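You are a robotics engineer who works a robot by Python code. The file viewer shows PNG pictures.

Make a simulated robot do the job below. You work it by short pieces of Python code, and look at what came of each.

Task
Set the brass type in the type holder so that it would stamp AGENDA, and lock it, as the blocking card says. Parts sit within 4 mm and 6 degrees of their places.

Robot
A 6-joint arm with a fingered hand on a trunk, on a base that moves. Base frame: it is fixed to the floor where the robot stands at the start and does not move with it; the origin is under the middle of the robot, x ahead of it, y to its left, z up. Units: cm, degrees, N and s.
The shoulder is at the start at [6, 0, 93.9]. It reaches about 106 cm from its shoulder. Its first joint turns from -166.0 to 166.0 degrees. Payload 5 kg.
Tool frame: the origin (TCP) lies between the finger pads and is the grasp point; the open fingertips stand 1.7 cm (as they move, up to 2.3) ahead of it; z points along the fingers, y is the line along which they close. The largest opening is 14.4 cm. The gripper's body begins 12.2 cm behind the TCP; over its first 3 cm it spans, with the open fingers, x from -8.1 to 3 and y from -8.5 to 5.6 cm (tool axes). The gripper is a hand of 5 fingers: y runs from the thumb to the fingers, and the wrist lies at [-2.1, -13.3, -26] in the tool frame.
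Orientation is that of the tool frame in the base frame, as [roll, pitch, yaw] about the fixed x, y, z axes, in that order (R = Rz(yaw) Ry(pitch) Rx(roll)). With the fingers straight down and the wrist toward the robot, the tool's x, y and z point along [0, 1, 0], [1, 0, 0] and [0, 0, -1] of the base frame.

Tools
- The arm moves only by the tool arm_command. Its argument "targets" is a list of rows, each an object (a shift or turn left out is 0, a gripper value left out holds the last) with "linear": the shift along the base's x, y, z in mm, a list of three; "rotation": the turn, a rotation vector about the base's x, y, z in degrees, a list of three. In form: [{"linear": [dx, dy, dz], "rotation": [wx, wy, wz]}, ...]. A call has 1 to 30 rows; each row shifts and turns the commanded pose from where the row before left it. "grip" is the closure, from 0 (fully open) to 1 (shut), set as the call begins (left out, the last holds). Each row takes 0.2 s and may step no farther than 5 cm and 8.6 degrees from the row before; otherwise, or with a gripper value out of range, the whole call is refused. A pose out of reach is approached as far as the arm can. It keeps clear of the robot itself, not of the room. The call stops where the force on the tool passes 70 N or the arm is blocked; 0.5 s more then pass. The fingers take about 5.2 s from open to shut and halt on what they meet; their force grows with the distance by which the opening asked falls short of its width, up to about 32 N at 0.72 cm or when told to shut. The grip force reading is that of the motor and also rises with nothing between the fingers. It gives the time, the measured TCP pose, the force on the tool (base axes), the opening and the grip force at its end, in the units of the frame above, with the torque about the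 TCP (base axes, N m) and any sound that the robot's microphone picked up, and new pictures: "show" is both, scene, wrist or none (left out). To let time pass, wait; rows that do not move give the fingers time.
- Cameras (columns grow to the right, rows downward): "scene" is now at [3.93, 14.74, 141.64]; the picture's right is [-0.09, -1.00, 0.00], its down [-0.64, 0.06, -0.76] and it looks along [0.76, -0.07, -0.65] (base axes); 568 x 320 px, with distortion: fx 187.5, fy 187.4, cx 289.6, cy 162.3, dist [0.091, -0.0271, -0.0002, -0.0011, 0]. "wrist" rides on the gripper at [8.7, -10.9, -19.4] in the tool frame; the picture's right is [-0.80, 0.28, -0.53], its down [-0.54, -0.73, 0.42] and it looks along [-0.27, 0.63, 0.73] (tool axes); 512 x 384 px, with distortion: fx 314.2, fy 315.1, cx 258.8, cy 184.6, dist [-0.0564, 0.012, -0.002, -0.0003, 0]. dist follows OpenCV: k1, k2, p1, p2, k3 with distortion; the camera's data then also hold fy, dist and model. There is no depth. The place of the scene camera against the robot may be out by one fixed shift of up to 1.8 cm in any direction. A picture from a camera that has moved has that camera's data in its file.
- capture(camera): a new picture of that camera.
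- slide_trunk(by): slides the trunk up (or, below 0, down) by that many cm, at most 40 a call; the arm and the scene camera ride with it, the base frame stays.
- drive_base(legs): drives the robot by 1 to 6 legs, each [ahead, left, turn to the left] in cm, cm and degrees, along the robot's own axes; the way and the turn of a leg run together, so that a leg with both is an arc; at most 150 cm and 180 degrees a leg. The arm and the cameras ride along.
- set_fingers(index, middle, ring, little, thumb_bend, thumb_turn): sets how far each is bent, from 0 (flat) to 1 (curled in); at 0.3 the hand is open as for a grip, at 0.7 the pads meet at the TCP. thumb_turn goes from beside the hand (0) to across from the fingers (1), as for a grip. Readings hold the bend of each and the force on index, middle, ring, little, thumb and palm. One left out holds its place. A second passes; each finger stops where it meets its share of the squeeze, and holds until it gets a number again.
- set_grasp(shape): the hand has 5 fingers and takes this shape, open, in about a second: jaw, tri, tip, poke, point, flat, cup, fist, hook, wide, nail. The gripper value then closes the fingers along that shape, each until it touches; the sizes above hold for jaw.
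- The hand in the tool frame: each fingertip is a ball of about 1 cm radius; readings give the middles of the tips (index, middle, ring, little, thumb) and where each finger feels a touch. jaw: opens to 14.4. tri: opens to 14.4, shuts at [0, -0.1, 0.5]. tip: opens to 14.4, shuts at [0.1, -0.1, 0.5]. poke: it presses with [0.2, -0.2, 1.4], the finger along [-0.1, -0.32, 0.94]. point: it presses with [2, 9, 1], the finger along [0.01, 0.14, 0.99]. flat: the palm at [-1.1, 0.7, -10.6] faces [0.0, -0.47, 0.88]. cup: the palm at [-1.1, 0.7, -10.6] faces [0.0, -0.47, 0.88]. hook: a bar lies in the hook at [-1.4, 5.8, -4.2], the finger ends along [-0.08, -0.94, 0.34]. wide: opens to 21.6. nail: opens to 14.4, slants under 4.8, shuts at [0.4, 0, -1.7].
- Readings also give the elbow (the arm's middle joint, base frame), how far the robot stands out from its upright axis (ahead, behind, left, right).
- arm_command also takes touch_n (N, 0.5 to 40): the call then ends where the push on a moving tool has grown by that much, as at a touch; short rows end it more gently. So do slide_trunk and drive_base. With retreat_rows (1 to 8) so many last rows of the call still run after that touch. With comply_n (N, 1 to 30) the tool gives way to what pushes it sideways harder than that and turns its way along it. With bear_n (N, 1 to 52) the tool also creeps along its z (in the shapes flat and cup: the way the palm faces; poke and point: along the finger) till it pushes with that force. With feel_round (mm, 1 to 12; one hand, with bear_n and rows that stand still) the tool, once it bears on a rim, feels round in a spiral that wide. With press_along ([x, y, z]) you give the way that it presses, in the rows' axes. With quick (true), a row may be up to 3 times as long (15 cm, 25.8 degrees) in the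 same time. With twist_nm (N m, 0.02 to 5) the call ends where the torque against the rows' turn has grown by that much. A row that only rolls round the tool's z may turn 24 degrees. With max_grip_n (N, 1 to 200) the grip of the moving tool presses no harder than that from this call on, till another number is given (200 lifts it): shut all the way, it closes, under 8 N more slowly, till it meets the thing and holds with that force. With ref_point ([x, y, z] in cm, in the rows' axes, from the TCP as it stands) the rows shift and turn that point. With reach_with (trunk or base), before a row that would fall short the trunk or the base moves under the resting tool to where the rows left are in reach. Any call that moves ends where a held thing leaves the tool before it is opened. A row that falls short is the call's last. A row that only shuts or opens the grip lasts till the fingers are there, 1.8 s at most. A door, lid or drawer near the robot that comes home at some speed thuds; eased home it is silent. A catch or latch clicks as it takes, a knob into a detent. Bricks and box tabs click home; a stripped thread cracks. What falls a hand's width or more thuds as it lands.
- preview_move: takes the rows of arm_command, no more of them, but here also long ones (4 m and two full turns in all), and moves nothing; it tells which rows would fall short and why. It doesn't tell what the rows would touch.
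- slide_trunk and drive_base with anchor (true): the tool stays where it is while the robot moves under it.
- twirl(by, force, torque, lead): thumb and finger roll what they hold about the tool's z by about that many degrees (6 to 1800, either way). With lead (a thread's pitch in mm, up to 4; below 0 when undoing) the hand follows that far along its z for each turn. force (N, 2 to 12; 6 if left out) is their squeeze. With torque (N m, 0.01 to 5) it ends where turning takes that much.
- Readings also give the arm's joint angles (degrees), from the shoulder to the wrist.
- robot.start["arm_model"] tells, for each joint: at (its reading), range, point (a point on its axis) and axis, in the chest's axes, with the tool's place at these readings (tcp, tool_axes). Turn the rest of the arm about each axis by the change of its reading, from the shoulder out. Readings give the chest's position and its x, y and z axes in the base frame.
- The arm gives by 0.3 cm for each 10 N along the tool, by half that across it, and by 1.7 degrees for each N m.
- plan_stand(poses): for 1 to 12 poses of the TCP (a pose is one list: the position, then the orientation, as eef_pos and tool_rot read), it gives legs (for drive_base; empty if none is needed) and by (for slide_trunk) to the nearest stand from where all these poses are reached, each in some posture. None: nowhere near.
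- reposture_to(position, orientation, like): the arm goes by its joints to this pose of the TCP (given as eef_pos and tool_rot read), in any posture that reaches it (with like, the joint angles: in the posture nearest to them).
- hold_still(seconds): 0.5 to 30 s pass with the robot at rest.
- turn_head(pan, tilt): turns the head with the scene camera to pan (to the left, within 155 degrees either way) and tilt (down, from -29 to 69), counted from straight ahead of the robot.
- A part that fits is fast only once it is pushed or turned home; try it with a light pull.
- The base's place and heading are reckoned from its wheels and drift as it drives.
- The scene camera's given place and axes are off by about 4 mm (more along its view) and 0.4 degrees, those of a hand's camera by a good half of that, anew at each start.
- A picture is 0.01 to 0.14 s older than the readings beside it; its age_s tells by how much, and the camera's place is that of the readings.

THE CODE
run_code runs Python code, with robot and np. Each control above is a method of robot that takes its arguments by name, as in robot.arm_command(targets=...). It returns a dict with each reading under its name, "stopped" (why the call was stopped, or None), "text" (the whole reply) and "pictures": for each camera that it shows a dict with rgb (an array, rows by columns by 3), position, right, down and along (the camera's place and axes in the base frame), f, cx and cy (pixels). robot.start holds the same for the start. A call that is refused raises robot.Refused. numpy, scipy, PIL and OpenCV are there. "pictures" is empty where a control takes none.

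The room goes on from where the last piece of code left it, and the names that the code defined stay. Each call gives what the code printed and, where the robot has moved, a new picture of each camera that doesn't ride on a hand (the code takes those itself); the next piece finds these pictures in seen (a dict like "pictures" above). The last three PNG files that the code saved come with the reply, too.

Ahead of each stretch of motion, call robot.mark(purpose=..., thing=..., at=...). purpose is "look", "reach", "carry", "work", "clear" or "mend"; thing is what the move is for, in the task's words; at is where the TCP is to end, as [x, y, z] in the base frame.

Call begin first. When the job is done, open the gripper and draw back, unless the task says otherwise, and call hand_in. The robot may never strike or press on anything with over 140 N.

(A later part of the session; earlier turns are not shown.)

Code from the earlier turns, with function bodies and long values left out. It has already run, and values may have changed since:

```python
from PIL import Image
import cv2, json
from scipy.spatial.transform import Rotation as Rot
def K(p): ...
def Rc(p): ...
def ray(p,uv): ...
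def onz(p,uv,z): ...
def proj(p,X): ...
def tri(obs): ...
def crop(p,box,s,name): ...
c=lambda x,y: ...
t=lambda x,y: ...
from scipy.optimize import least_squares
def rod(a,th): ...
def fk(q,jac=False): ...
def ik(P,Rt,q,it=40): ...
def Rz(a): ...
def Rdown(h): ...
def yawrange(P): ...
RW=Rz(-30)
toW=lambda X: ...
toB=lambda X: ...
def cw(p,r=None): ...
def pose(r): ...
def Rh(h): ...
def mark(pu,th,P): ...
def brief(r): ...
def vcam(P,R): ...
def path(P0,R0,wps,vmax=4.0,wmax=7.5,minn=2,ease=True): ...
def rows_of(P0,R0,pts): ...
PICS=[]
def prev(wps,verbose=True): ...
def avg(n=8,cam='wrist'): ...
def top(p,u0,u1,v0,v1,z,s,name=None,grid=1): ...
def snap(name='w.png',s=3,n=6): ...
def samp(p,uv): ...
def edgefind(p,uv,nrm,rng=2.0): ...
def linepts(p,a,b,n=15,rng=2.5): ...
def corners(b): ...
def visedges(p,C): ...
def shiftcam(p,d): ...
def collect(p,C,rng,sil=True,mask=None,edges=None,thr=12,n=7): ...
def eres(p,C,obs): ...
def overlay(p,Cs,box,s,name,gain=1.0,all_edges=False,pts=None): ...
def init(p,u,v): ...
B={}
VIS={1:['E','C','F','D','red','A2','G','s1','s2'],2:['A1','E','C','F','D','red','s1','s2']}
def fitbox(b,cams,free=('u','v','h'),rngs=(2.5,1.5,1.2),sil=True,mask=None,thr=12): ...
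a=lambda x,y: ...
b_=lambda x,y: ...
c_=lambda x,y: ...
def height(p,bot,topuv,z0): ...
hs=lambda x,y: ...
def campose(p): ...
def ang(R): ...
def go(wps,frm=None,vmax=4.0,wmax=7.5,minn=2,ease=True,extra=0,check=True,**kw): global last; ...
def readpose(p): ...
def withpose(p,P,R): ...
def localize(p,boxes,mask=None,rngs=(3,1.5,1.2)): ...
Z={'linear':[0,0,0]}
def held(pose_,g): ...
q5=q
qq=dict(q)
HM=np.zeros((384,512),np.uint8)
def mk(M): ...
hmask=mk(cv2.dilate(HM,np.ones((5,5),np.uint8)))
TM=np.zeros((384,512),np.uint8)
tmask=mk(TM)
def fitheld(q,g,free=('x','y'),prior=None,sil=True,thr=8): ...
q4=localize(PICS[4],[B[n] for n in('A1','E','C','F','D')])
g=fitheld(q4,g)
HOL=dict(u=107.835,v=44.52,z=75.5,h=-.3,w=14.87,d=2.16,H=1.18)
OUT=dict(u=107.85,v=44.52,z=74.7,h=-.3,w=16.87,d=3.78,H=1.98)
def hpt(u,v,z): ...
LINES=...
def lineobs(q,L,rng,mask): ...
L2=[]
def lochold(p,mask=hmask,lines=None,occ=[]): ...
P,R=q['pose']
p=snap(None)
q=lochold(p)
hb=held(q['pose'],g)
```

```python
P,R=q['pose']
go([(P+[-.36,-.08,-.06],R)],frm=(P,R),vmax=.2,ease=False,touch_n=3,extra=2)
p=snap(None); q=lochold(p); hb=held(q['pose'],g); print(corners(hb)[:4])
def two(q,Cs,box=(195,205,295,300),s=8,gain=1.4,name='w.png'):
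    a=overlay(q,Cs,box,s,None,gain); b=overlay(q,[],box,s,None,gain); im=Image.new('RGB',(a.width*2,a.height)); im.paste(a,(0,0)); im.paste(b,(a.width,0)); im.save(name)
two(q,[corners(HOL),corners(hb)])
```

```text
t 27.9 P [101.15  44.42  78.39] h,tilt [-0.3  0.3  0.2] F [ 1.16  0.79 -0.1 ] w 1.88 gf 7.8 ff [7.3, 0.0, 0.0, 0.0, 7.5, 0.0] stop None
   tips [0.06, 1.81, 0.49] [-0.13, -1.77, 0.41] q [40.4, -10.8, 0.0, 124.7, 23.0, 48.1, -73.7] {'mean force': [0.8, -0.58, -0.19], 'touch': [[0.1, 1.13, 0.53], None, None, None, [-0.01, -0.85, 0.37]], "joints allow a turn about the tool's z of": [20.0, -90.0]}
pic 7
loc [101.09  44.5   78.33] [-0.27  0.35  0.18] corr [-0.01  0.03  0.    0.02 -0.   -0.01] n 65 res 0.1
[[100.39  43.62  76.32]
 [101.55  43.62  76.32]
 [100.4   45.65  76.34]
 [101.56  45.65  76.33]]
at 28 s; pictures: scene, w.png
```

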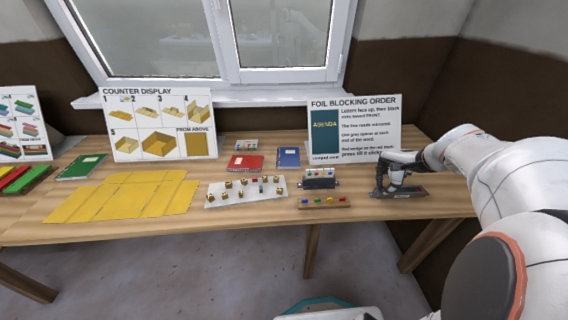

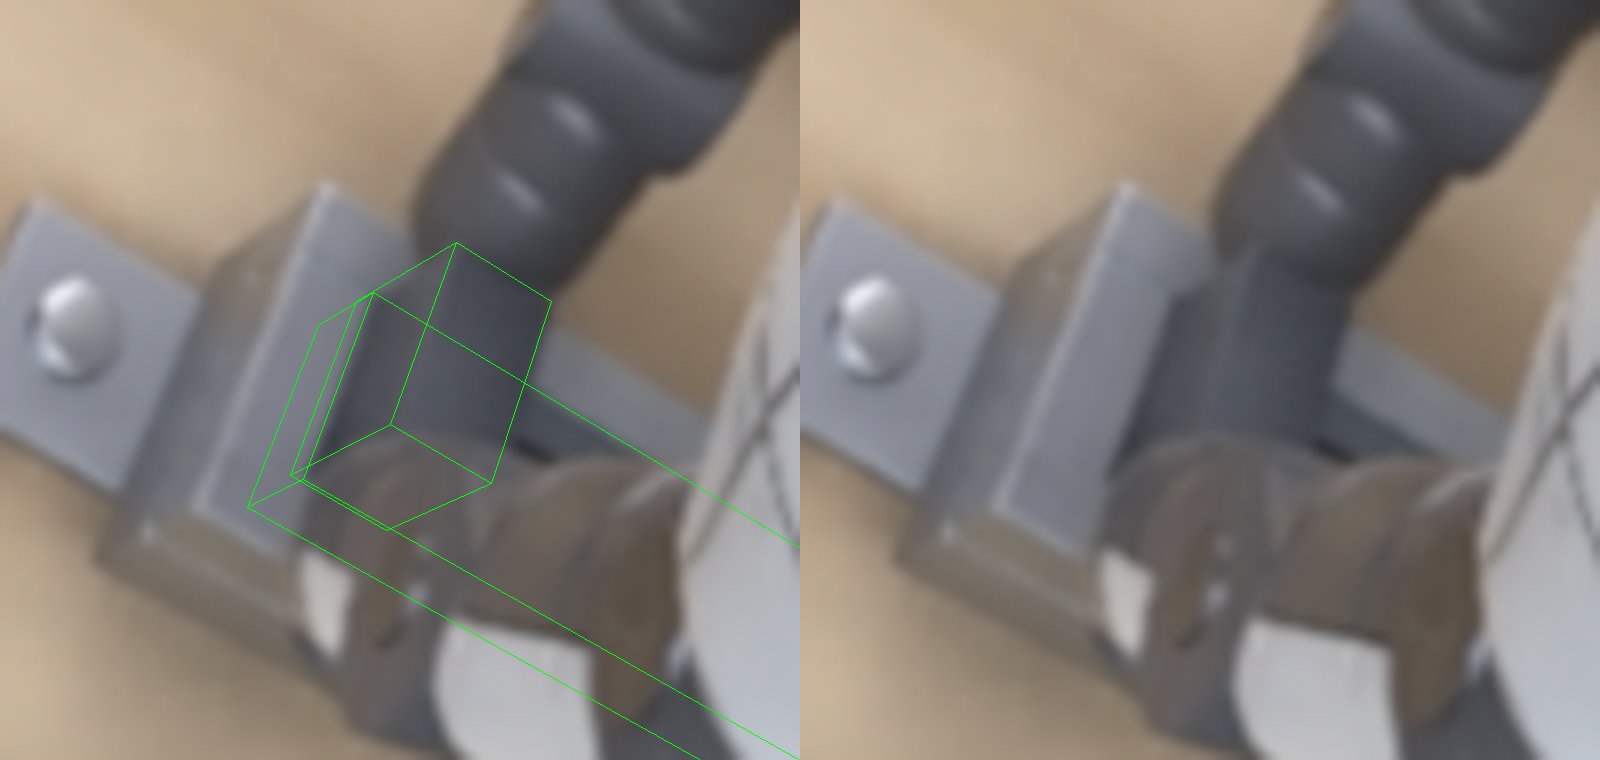

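```python
mark('clear','grey spacer',q['pose'][0])
last=robot.arm_command(targets=[Z],grip=0.74); brief(last)
p=snap(None); q=lochold(p)
SET={'s1':dict(u=101.0,v=44.58,z=75.5,h=0,w=1.16,d=2.03,H=1.98)}
two(q,[corners(HOL),corners(SET['s1'])])
```

```text
t 29.6 P [101.13  44.42  78.4 ] h,tilt [-0.3  0.3  0.3] F [ 0.29 -0.3  -0.5 ] w 3.74 gf 0.1 ff [0.1, 0.0, 0.0, 0.0, 0.0, 0.0] stop None
   tips [-0.01, 2.84, 0.72] [-0.01, -3.02, 0.37] q [40.4, -10.8, 0.0, 124.7, 23.0, 48.2, -73.8] {'mean force': [0.32, -0.14, -0.23], "joints allow a turn about the tool's z of": [20.0, -90.0]}
pic 8
loc [101.06  44.5   78.34] [-0.24  0.33  0.23] corr [-0.02  0.03  0.01  0.   -0.02 -0.  ] n 65 res 0.11
at 30 s; pictures: scene, w.png
```

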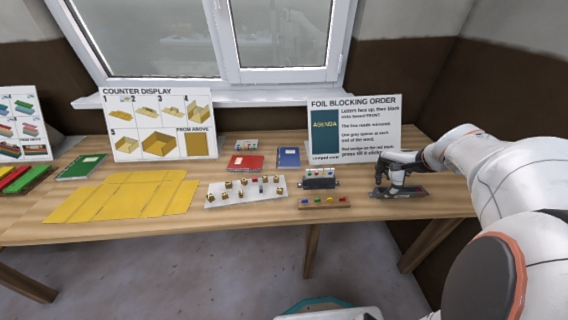

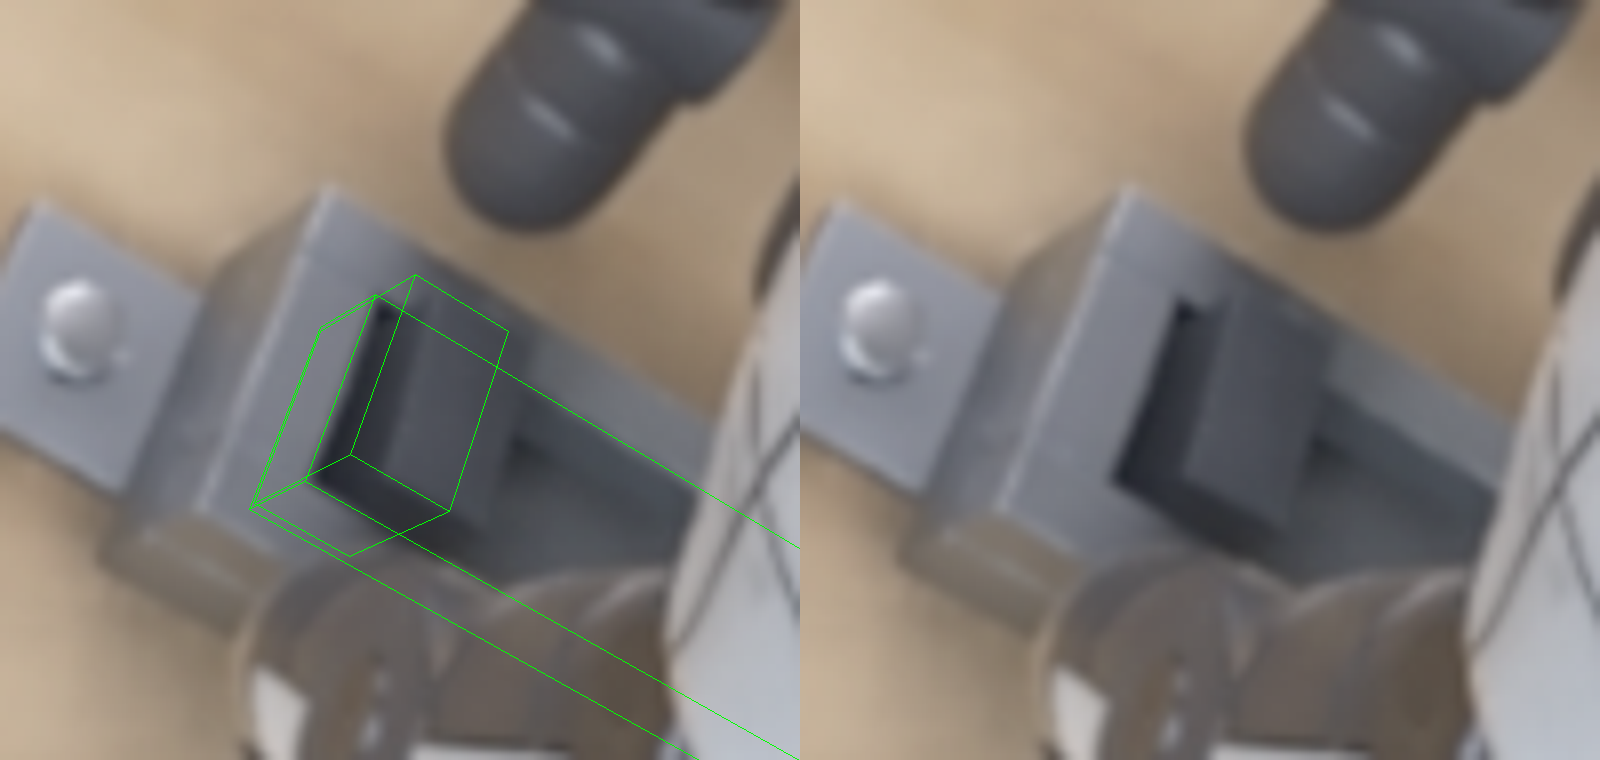

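```python
def test(wps):
    try: x=prev(wps,False)
    except Exception as e: return 'ERR '+str(e)[:150]
    return 'ok' if 'every row is in reach' in x else x['text'].split('\n')[0][:170]
up=[([101,45,83],Rh(0)),([88,48.5,87],Rh(0)),([70,49,87],Rh(0))]
for n,hs_ in dict(A1=[42],D=[52],N=[75,-105],E=[-65],G=[-184,176,-94,86,-4],A2=[9,-81,99,-171],red=[94,-86]).items():
    b=B[n]
    for h in hs_:
        print(n,h,test(up+[([b['u'],b['v'],86],Rh(h/2)),([b['u'],b['v'],82],Rh(h)),([b['u'],b['v'],77.1],Rh(h))]))
for u in(105,109,113):
  for h in(80,90): print('holder',u,h,test([([101,45,83],Rh(0)),([u,44.5,82],Rh(h)),([u,44.5,78.3],Rh(h))]))
for h in(-90,-180):
  for v in(52,56): print('holder',h,v,test(up+[([70,v,87],Rh(0)),([72,v,87],Rh(h/2)),([88,v,87],Rh(h)),([109,44.5,83],Rh(h)),([109,44.5,78.3],Rh(h))]))
```

```text
A1 42 ok
D 52 ok
N 75 ok
N -105 ok
E -65 ok
G -184 would fall short: row 5 (row 5: joint 5 at its end (1 is at the shoulder); short by 2.4 cm and 58.0 degrees; another posture of the arm reaches the last pose; with reach_
G 176 would fall short: row 5, 6 (row 5: joint 6 at its end (1 is at the shoulder); short by 1.8 cm and 42.0 degrees; another posture of the arm reaches the last pose; with rea
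G -94 ok
G 86 ok
G -4 ok
A2 9 ok
A2 -81 ok
A2 99 ok
A2 -171 would fall short: row 5, 6 (row 5: joint 5 at its end (1 is at the shoulder); short by 2.3 cm and 53.0 degrees; another posture of the arm reaches the last pose; with rea
red 94 ok
red -86 ok
holder 105 80 ok
holder 105 90 would fall short: row 2, 3 (row 2: joint 6 at its end (1 is at the shoulder); short by 0.3 cm and 3.0 degrees; another posture of the arm reaches the last pose; with reac
holder 109 80 ok
holder 109 90 would fall short: row 2, 3 (row 2: joint 6 at its end (1 is at the shoulder); short by 0.7 cm and 7.0 degrees; another posture of the arm reaches the last pose; with reac
holder 113 80 ok
holder 113 90 would fall short: row 2, 3 (row 2: joint 6 at its end (1 is at the shoulder); short by 1.4 cm and 10.0 degrees; another posture of the arm reaches the last pose; with rea
holder -90 52 ok
holder -90 56 ok
holder -180 52 would fall short: row 6, 7 (row 6: joint 5 at its end (1 is at the shoulder); short by 5.8 cm and 33.0 degrees; another posture of the arm reaches the last pose; with rea
holder -180 56 would fall short: row 6, 7 (row 6: joint 5 at its end (1 is at the shoulder); short by 7.2 cm and 42.0 degrees; another posture of the arm reaches the last pose; with rea
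at 30 s; pictures: scene
```

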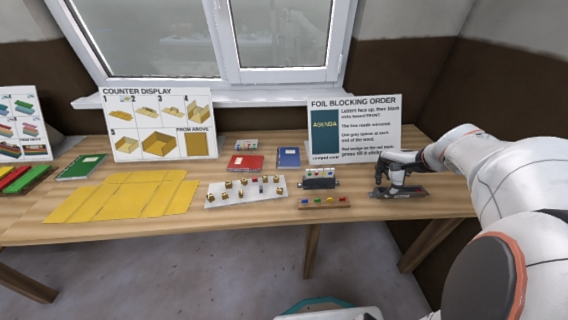

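```python
CHP=toW(last['chest position']); CHR=RW.T@np.array(last['chest axes']).T
def sim(wps,dz=0,q0=None,start=None):
    P0,R0=start or pose(last); q=np.array(q0 if q0 is not None else last['joint angles'],float); out=[];worst=0;svm=99
    q,ok,sv=ik(CHR.T@(P0-CHP-[0,0,dz]),CHR.T@R0,q)
    for w_ in wps:
        for P,R in path(P0,R0,[w_],2,4,1,False):
            q2,ok,sv=ik(CHR.T@(P-CHP-[0,0,dz]),CHR.T@R,q)
            if not ok: return 'fail at',P,ang(R),q2.round()
            worst=max(worst,abs(q2-q).max()); svm=min(svm,sv); q=q2
        P0,R0=np.array(w_[0],float),w_[1]; out.append(q.round())
    return out[-1],round(worst,1),round(svm,1)
def Rl(h,lx=0,ly=0): return Rh(h)@Rot.from_rotvec([lx,ly,0],degrees=True).as_matrix()
for lx,ly in[(0,0),(8,0),(-8,0),(0,8),(0,-8),(0,15),(0,-15)]:
    print(lx,ly,sim([([101,45,83],Rh(0)),([104.9,44.5,82],Rl(90,lx,ly)),([104.9,44.5,78.3],Rl(90,lx,ly))]))
b=B['G']
for dz in(0,4,8,12,16):
    print('G',dz,sim(up+[([b['u'],b['v'],84],Rh(-90)),([b['u'],b['v'],80.5],Rh(-184)),([b['u'],b['v'],77.1],Rh(-184))],dz))
    print(' H',dz,sim([([101,45,83],Rh(0)),([109,52,83],Rh(0)),([109,48,81],Rh(-90)),([109,44.5,80.5],Rh(-180)),([109,44.5,78.3],Rh(-180))],dz))
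```

```text
0 0 ('fail at', array([104.73,  44.52,  82.04]), array([86.09,  0.  ,  0.  ]), array([  43.,   21.,    0.,   82.,  -15.,  125., -172.]))
8 0 (array([  39.,   19.,    0.,   88.,  -14.,  112., -168.]), np.float64(5.9), np.float64(9.0))
-8 0 ('fail at', array([104.56,  44.54,  82.09]), array([82.19,  0.51,  7.42]), array([  46.,   24.,    0.,   81.,  -12.,  130., -172.]))
0 8 ('fail at', array([104.9,  44.5,  82. ]), array([90., -8.,  0.]), array([  40.,   27.,    0.,   74.,  -28.,  138., -172.]))
0 -8 ('fail at', array([104.73,  44.52,  82.04]), array([86.06,  7.72, -0.27]), array([  45.,   17.,    0.,   88.,   -7.,  118., -172.]))
0 15 ('fail at', array([104.73,  44.52,  82.04]), array([ 85.98, -14.47,   0.51]), array([  39.,   30.,    0.,   70.,  -32.,  143., -172.]))
0 -15 ('fail at', array([104.56,  44.54,  82.09]), array([81.98, 13.91, -0.98]), array([  48.,   12.,    0.,   94.,    1.,  110., -172.]))
G 0 ('fail at', array([63.61, 53.5 , 82.25]), array([-137.,    0.,    0.]), array([-24.,  35.,   0.,  60., -94., 164.,  78.]))
 H 0 (array([ 27.,  29.,   0.,  76., -70., 139., 100.]), np.float64(8.4), np.float64(5.9))
G 4 (array([-14.,  40.,   0.,  66., -42., 141., 145.]), np.float64(8.3), np.float64(3.3))
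 H 4 (array([ 27.,  30.,   0.,  80., -63., 131., 107.]), np.float64(9.5), np.float64(6.5))
G 8 (array([-14.,  42.,   0.,  68., -37., 133., 150.]), np.float64(9.1), np.float64(5.2))
 H 8 (array([ 27.,  32.,   0.,  82., -58., 123., 113.]), np.float64(11.0), np.float64(5.3))
G 12 (array([-14.,  44.,   0.,  71., -32., 125., 154.]), np.float64(10.1), np.float64(5.0))
 H 12 (array([ 27.,  35.,   0.,  84., -54., 117., 118.]), np.float64(13.5), np.float64(4.1))
G 16 (array([-14.,  47.,   0.,  72., -29., 119., 157.]), np.float64(11.3), np.float64(3.8))
 H 16 (array([ 27.,  37.,   0.,  86., -51., 111., 123.]), np.float64(18.3), np.float64(2.8))
at 30 s; pictures: none, as the robot has not moved
```

```python
SET['s1']=fitbox(dict(SET['s1'],u=101.3,h=2),[q],sil=False,thr=4,rngs=(1.5,1.2))
plan=[('A2',-171,-90,105),('D',52,0,107),('N',75,0,106),('E',-65,0,107.5),('G',-184,0,109),('A1',42,0,111),('s2',3,0,113),('red',-86,0,114.5),('red',94,0,114.5)]
for dz in(5,7,9):
    print(dz)
    for n,h,hp,up_ in plan:
        b=B[n]; u,v=b['u'],b['v']
        print('  ',n,sim([([101,45,83],Rh(0)),([88,50,87],Rh(h*.25)),([70,52,87],Rh(h*.6)),([u,v,81],Rh(h)),([u,v,77.1],Rh(h)),([u,v,80.5],Rh(h)),([70,52,87],Rh(hp+(h-hp)*.6)),([88,50,87],Rh(hp+(h-hp)*.25)),([up_,44.5,81],Rh(hp)),([up_,44.5,78],Rh(hp))],dz))
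```

```text
{'u': 101.31, 'v': 44.57, 'z': 75.5, 'h': 4.96, 'w': 1.16, 'd': 2.03, 'H': 1.98} med res 0.15 35
5
   A2 (array([ 17.,   0.,   0., 121., -62.,  65.,  81.]), np.float64(13.3), np.float64(2.8))
   D (array([ 47.,  -1.,   0., 122.,  31.,  45., -88.]), np.float64(3.1), np.float64(7.1))
   N (array([ 46.,  -2.,   0., 124.,  31.,  45., -86.]), np.float64(4.8), np.float64(8.1))
   E (array([ 47.,  -0.,   0., 122.,  31.,  46., -88.]), np.float64(9.8), np.float64(6.6))
   G (array([ 49.,   2.,   0., 120.,  31.,  47., -90.]), np.float64(14.9), np.float64(3.8))
   A1 (array([ 51.,   4.,   0., 117.,  31.,  49., -91.]), np.float64(3.1), np.float64(5.0))
   s2 (array([ 52.,   6.,   0., 114.,  30.,  50., -93.]), np.float64(4.9), np.float64(6.2))
   red (array([ 53.,   8.,   0., 112.,  30.,  51., -94.]), np.float64(11.5), np.float64(6.6))
   red (array([ 53.,   8.,   0., 112.,  30.,  51., -94.]), np.float64(3.0), np.float64(8.1))
7
   A2 (array([ 17.,   2.,   0., 123., -63.,  63.,  84.]), np.float64(14.3), np.float64(3.9))
   D (array([ 47.,   1.,   0., 124.,  35.,  43., -90.]), np.float64(3.5), np.float64(6.6))
   N (array([ 46.,  -0.,   0., 125.,  35.,  42., -89.]), np.float64(4.9), np.float64(7.6))
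   E (array([ 47.,   2.,   0., 123.,  35.,  43., -91.]), np.float64(10.4), np.float64(6.1))
   G (array([ 49.,   3.,   0., 121.,  34.,  45., -92.]), np.float64(16.0), np.float64(4.8))
   A1 (array([ 51.,   5.,   0., 119.,  34.,  46., -94.]), np.float64(3.3), np.float64(4.4))
   s2 (array([ 52.,   8.,   0., 116.,  33.,  48., -95.]), np.float64(5.3), np.float64(5.7))
   red (array([ 53.,   9.,   0., 114.,  33.,  49., -96.]), np.float64(12.2), np.float64(6.0))
   red (array([ 53.,   9.,   0., 114.,  33.,  49., -96.]), np.float64(3.3), np.float64(7.6))
9
   A2 (array([ 17.,   4.,   0., 124., -64.,  60.,  88.]), np.float64(15.4), np.float64(4.8))
   D (array([ 47.,   3.,   0., 125.,  38.,  41., -93.]), np.float64(3.9), np.float64(6.2))
   N (array([ 46.,   2.,   0., 126.,  39.,  40., -92.]), np.float64(4.9), np.float64(7.2))
   E (array([ 47.,   3.,   0., 124.,  38.,  41., -94.]), np.float64(11.2), np.float64(5.6))
   G (array([ 49.,   5.,   0., 122.,  38.,  42., -95.]), np.float64(17.4), np.float64(5.1))
   A1 (array([ 51.,   7.,   0., 120.,  37.,  44., -96.]), np.float64(3.7), np.float64(3.8))
   s2 (array([ 52.,   9.,   0., 117.,  36.,  45., -98.]), np.float64(5.7), np.float64(5.2))
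   red (array([ 53.,  11.,   0., 115.,  36.,  47., -98.]), np.float64(13.1), np.float64(5.5))
   red (array([ 53.,  11.,   0., 115.,  36.,  47., -98.]), np.float64(3.7), np.float64(7.2))
at 30 s; pictures: none, as the robot has not moved
```

```python
mark('clear','grey spacer',q['pose'][0]+[0,0,7])
last=robot.slide_trunk(by=7); brief(last); CHP=toW(last['chest position'])
p=snap(None); q=lochold(p); two(q,[corners(HOL),corners(SET['s1'])],(180,215,280,310),name='c.png')
b=B['A2']; h=b['h']-90; T=np.array([b['u'],b['v'],80.3]); print(T,h)
wps=[([90,49,87],Rh(-25)),([74,52,86.5],Rh(-90)),([63,53.5,83],Rh(-140)),(T,Rh(h))]
print(test(wps),sim(wps))
mark('reach','brass letter A',[T[0],T[1],77.2])
go(wps,grip=0.77)
p=snap('s.png'); q=localize(p,[B[n] for n in('G','N')])
overlay(q,[corners(B[n]) for n in B if n!='s1'],(120,130,320,330),7,'w.png',1.2)
```

```text
t 31.0 P [100.95  44.44  85.3 ] h,tilt [-0.3  0.3  0.2] F [ 0.28 -0.88 -0.3 ] w 3.74 gf 0.1 ff [0.1, 0.0, 0.1, 0.1, 0.1, 0.1] stop None
   tips [-0.01, 2.84, 0.72] [-0.01, -3.02, 0.37] q [40.4, -10.7, 0.0, 124.7, 23.1, 48.0, -73.8] {}
pic 9
loc [101.05  44.5   85.28] [-0.33  0.1   0.26] corr [ 0.04  0.09 -0.01 -0.17  0.07 -0.03] n 94 res 0.26
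[59.22 53.81 80.3 ] -170.92545437655886
ok (array([-21.,  44.,   0.,  58., -54., 150., 131.]), np.float64(14.1), np.float64(4.0))
t 37.5 P [59.26 53.74 80.19] h,tilt [-170.9    -0.28   -0.15] F [ 0.21  1.04 -0.1 ] w 3.33 gf 0.1 ff [0.1, 0.1, 0.0, 0.0, 0.1, 0.1] stop None
   tips [0.04, 2.73, 0.61] [0.02, -2.85, 0.43] q [-20.4, 44.2, 0.0, 58.4, -54.0, 150.3, 131.1] {"joints allow a turn about the tool's z of": [30.0, -180.0]}
pic 10
loc [59.16 53.71 80.35] [-170.78   -0.27   -0.11] corr [-0.11  0.    0.12 -0.    0.01  0.05]
at 38 s; pictures: scene, c.png, s.png, w.png
```

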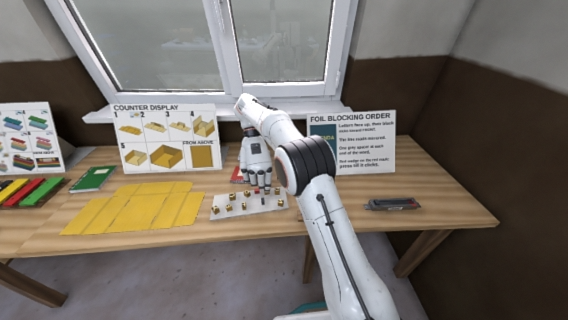

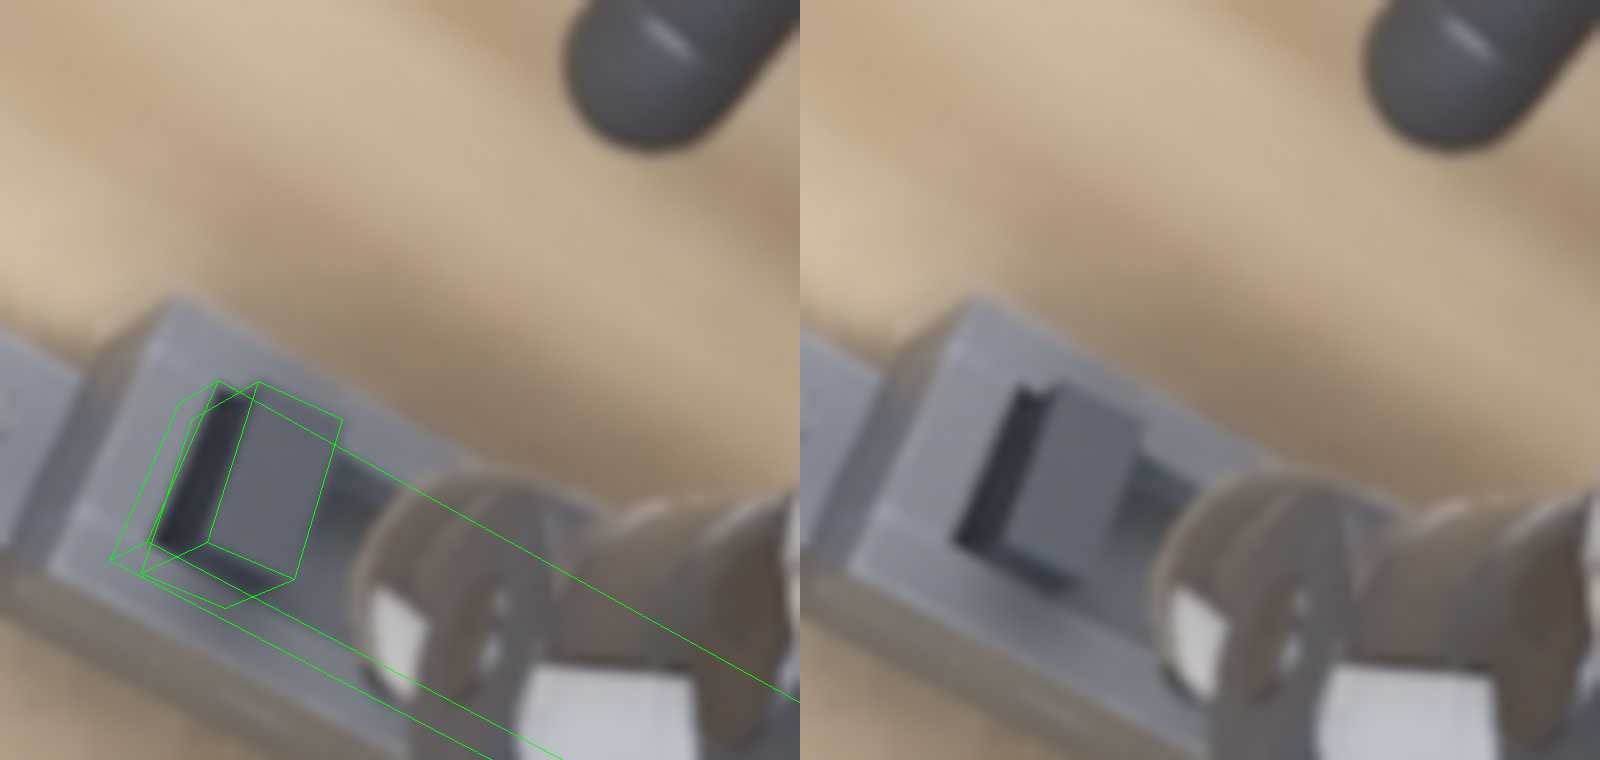

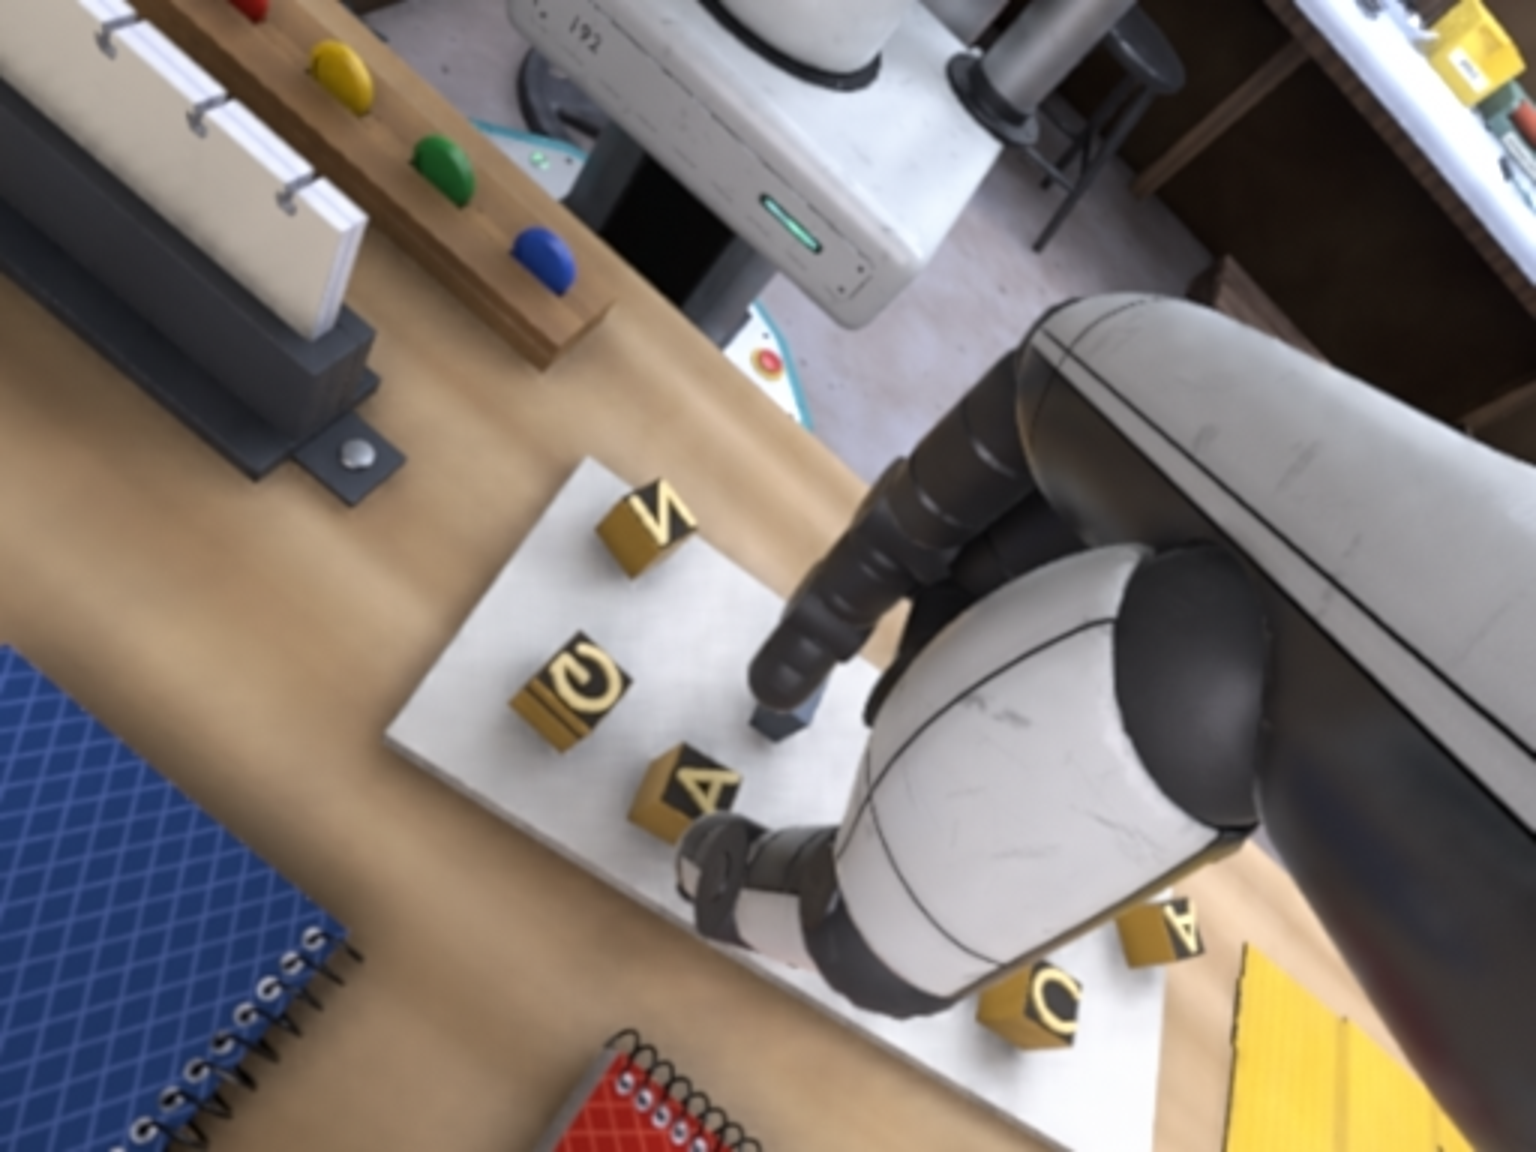

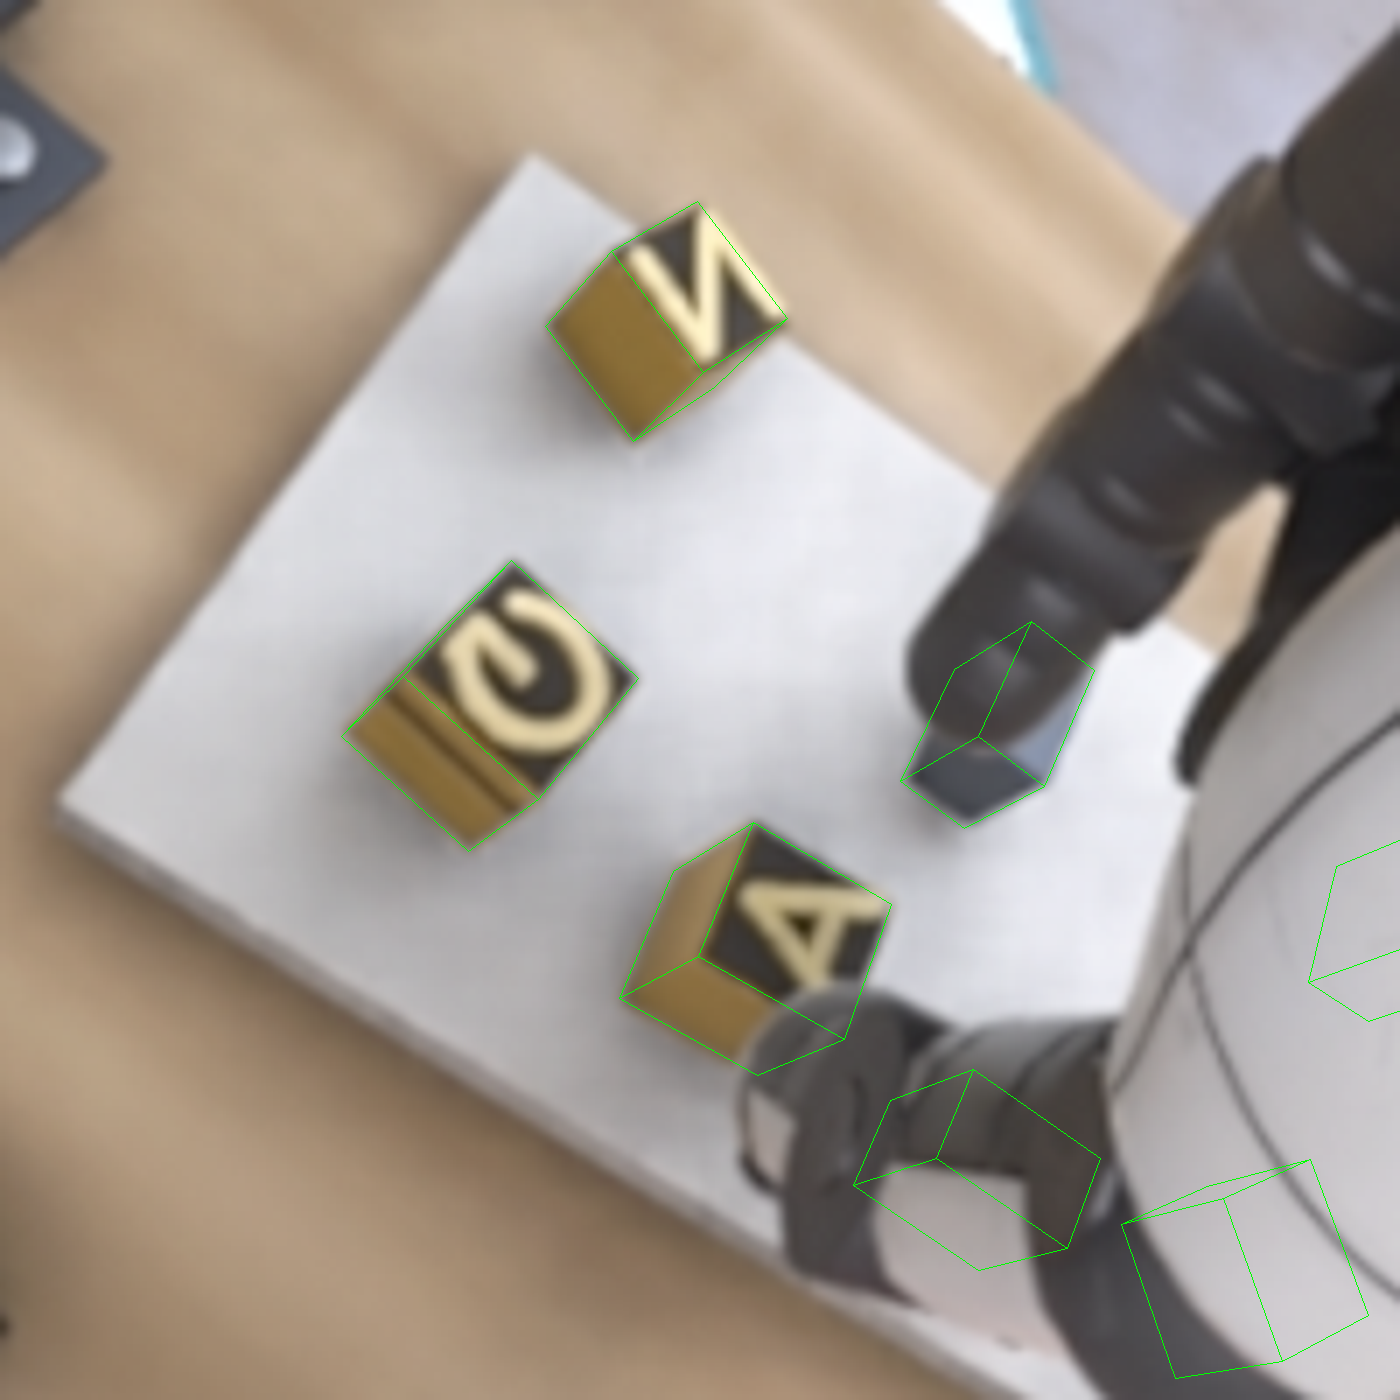

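```python
def handmask(p):
    M=HM.copy()*0
    cv2.fillPoly(M,[np.array([(340,95),(512,95),(512,384),(465,384),(418,282),(365,310),(320,340),(295,342),(262,325),(228,312),(222,285),(228,270),(240,266),(277,270),(284,240),(268,238),(255,240),(247,230),(248,215),(285,160)],np.int32)],1)
    return mk(cv2.dilate(M,np.ones((3,3),np.uint8)))
omask=handmask(None)
q1=localize(PICS[1],[B[n] for n in VIS[1]])
q=localize(PICS[10],[B[n] for n in('G','A2','s2','C')],omask)
for n in('N','G','A2'): B[n]=fitbox(B[n],[q,q1],('u','v','h','w'),mask=omask)
def pick(n,q,hoff=0,z=77.25,refs=(),force=8):
    global last
    b=B[n]; h=ang(q['pose'][1])[0]; ht=b['h']+hoff
    T=np.array([b['u'],b['v'],z])
    go([(T+[0,0,1.5],Rh(ht)),(T,Rh(ht))],frm=q['pose'],vmax=1.2,touch_n=3)
    assert last['stopped'] is None
    last=robot.arm_command(targets=[Z]*2,grip=1,max_grip_n=force); brief(last)
    p=snap(None); q=localize(p,[B[k] for k in refs],omask)
    P,R=q['pose']; c=R.T@(np.array([b['u'],b['v'],75.0])-P)
    w_,d_=(b['w'],b['d']) if hoff%180==0 else (b['d'],b['w'])
    g=fitheld(q,dict(x=c[0],y=.08,zb=c[2],w=w_,d=d_,H=b['H']),('x','y','h'))
    two(q,[corners(held(q['pose'],g))]); return q,g
q,g=pick('A2',q,-90,refs=('G','N'))
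```

```text
loc [62.07 45.99 87.01] [-0.2   0.23 -0.43] corr [ 0.01  0.02  0.09  0.04 -0.03 -0.05]
loc [59.15 53.7  80.29] [-170.86   -0.22   -0.09] corr [-0.12 -0.01  0.05  0.05  0.03 -0.04]
{'u': 64.86, 'v': 47.48, 'z': 75.0, 'h': 70.92, 'w': 1.52, 'd': 2.0, 'H': 2.2} med res 0.21 49
{'u': 63.61, 'v': 53.49, 'z': 75.0, 'h': 175.08, 'w': 2.08, 'd': 2.05, 'H': 2.2} med res 0.11 76
{'u': 59.23, 'v': 53.85, 'z': 75.0, 'h': -81.2, 'w': 1.87, 'd': 2.05, 'H': 2.2} med res 0.1 69
t 39.2 P [59.35 53.7  77.19] h,tilt [-171.3     0.18    0.13] F [ 0.12  0.19 -0.7 ] w 3.33 gf 0.0 ff [0.0, 0.0, 0.0, 0.0, 0.0, 0.0] stop None
   tips [0.04, 2.73, 0.61] [0.02, -2.85, 0.43] q [-20.2, 44.8, 0.0, 61.4, -46.8, 141.3, 137.8] {"joints allow a turn about the tool's z of": [30.0, -180.0]}
t 40.9 P [59.36 53.68 77.2 ] h,tilt [-171.3     0.18    0.13] F [-0.21  0.57  0.4 ] w 1.49 gf 7.7 ff [7.2, 0.0, 0.1, 0.0, 7.3, 0.0] stop None
   tips [0.06, 1.43, 0.64] [0.04, -2.1, 0.42] q [-20.1, 44.7, 0.0, 61.6, -46.7, 141.1, 137.9] {'mean force': [-0.1, -0.06, -0.03], 'touch': [[0.18, 0.76, 0.56], None, None, None, [0.02, -1.21, 0.45]], "joints allow a turn about the tool's z of": [30.0, -180.0]}
pic 11
loc [59.22 53.71 77.26] [-171.38    0.18    0.19] corr [-0.01  0.01  0.03  0.   -0.02  0.01]
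held {'x': 0.01, 'y': -0.18, 'zb': 2.26, 'w': 2.05, 'd': 1.87, 'H': 2.2, 'h': 0.58} res 0.17 28
at 41 s; pictures: scene, w.png
```

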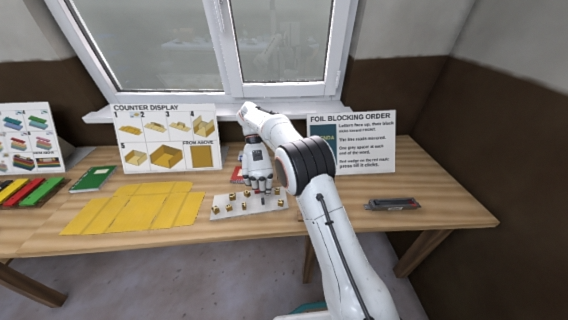

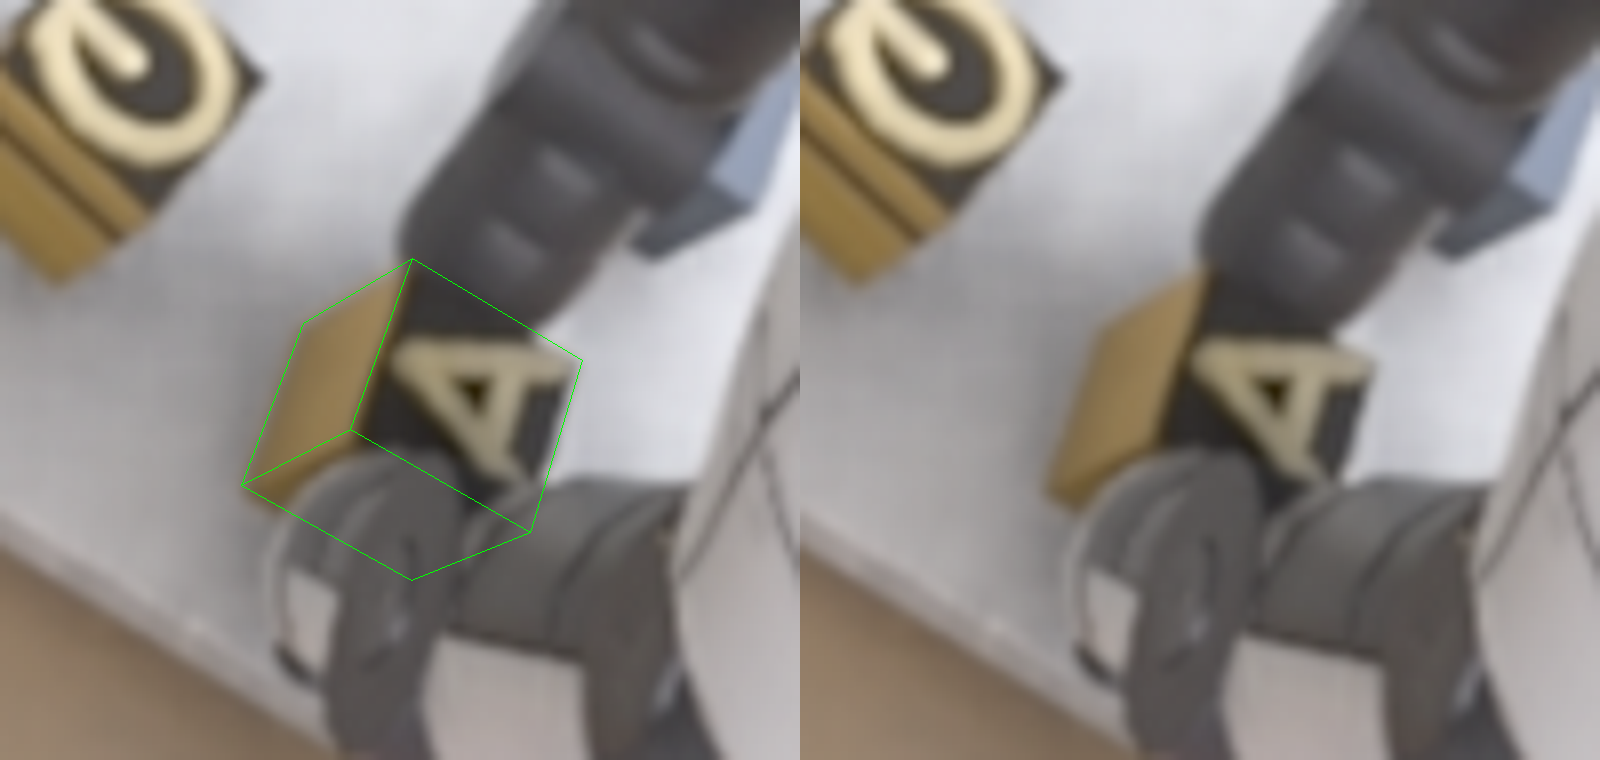

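```python
P,R=q['pose']; T=np.array([105.55,44.53,79.35])
mark('carry','brass letter A',[105.5,44.53,78.3])
go([(P+[0,0,3.2],R),([69,53,87.2],Rh(-150)),([88,50,87.2],Rh(-115)),([104,45,82],Rh(-92)),(T,Rh(-90.8))],frm=q['pose'])
p=snap('c.png'); q=lochold(p,occ=[SET['s1']]); g=fitheld(q,g,('x','y','h')); hb=held(q['pose'],g); print(corners(hb)[:4])
two(q,[corners(HOL),corners(OUT),corners(hb)],(185,205,300,340),7)
```

```text
t 45.2 P [105.83  44.5   79.27] h,tilt [-90.7   0.1   0.2] F [ 0.31 -0.74 -1.1 ] w 1.49 gf 8.4 ff [7.2, 0.0, 0.1, 0.0, 7.2, 0.1] stop None
   tips [0.06, 1.43, 0.64] [0.03, -2.02, 0.42] q [18.4, 1.5, 0.0, 121.1, -62.0, 64.1, 81.7] {'touch': [[0.08, 0.79, 0.64], None, None, None, [0.05, -1.18, 0.44]], "joints allow a turn about the tool's z of": [160.0, -40.0]}
pic 12
loc [105.79  44.41  79.15] [-90.64   0.04   0.27] corr [-0.05 -0.12 -0.11 -0.08  0.05  0.  ] n 71 res 0.22
held {'x': 0.02, 'y': -0.23, 'zb': 2.26, 'w': 2.05, 'd': 1.87, 'H': 2.2, 'h': 1.45} res 0.2 26
[[104.6   45.44  76.9 ]
 [104.63  43.39  76.89]
 [106.47  45.47  76.89]
 [106.5   43.42  76.89]]
at 45 s; pictures: scene, c.png, w.png
```

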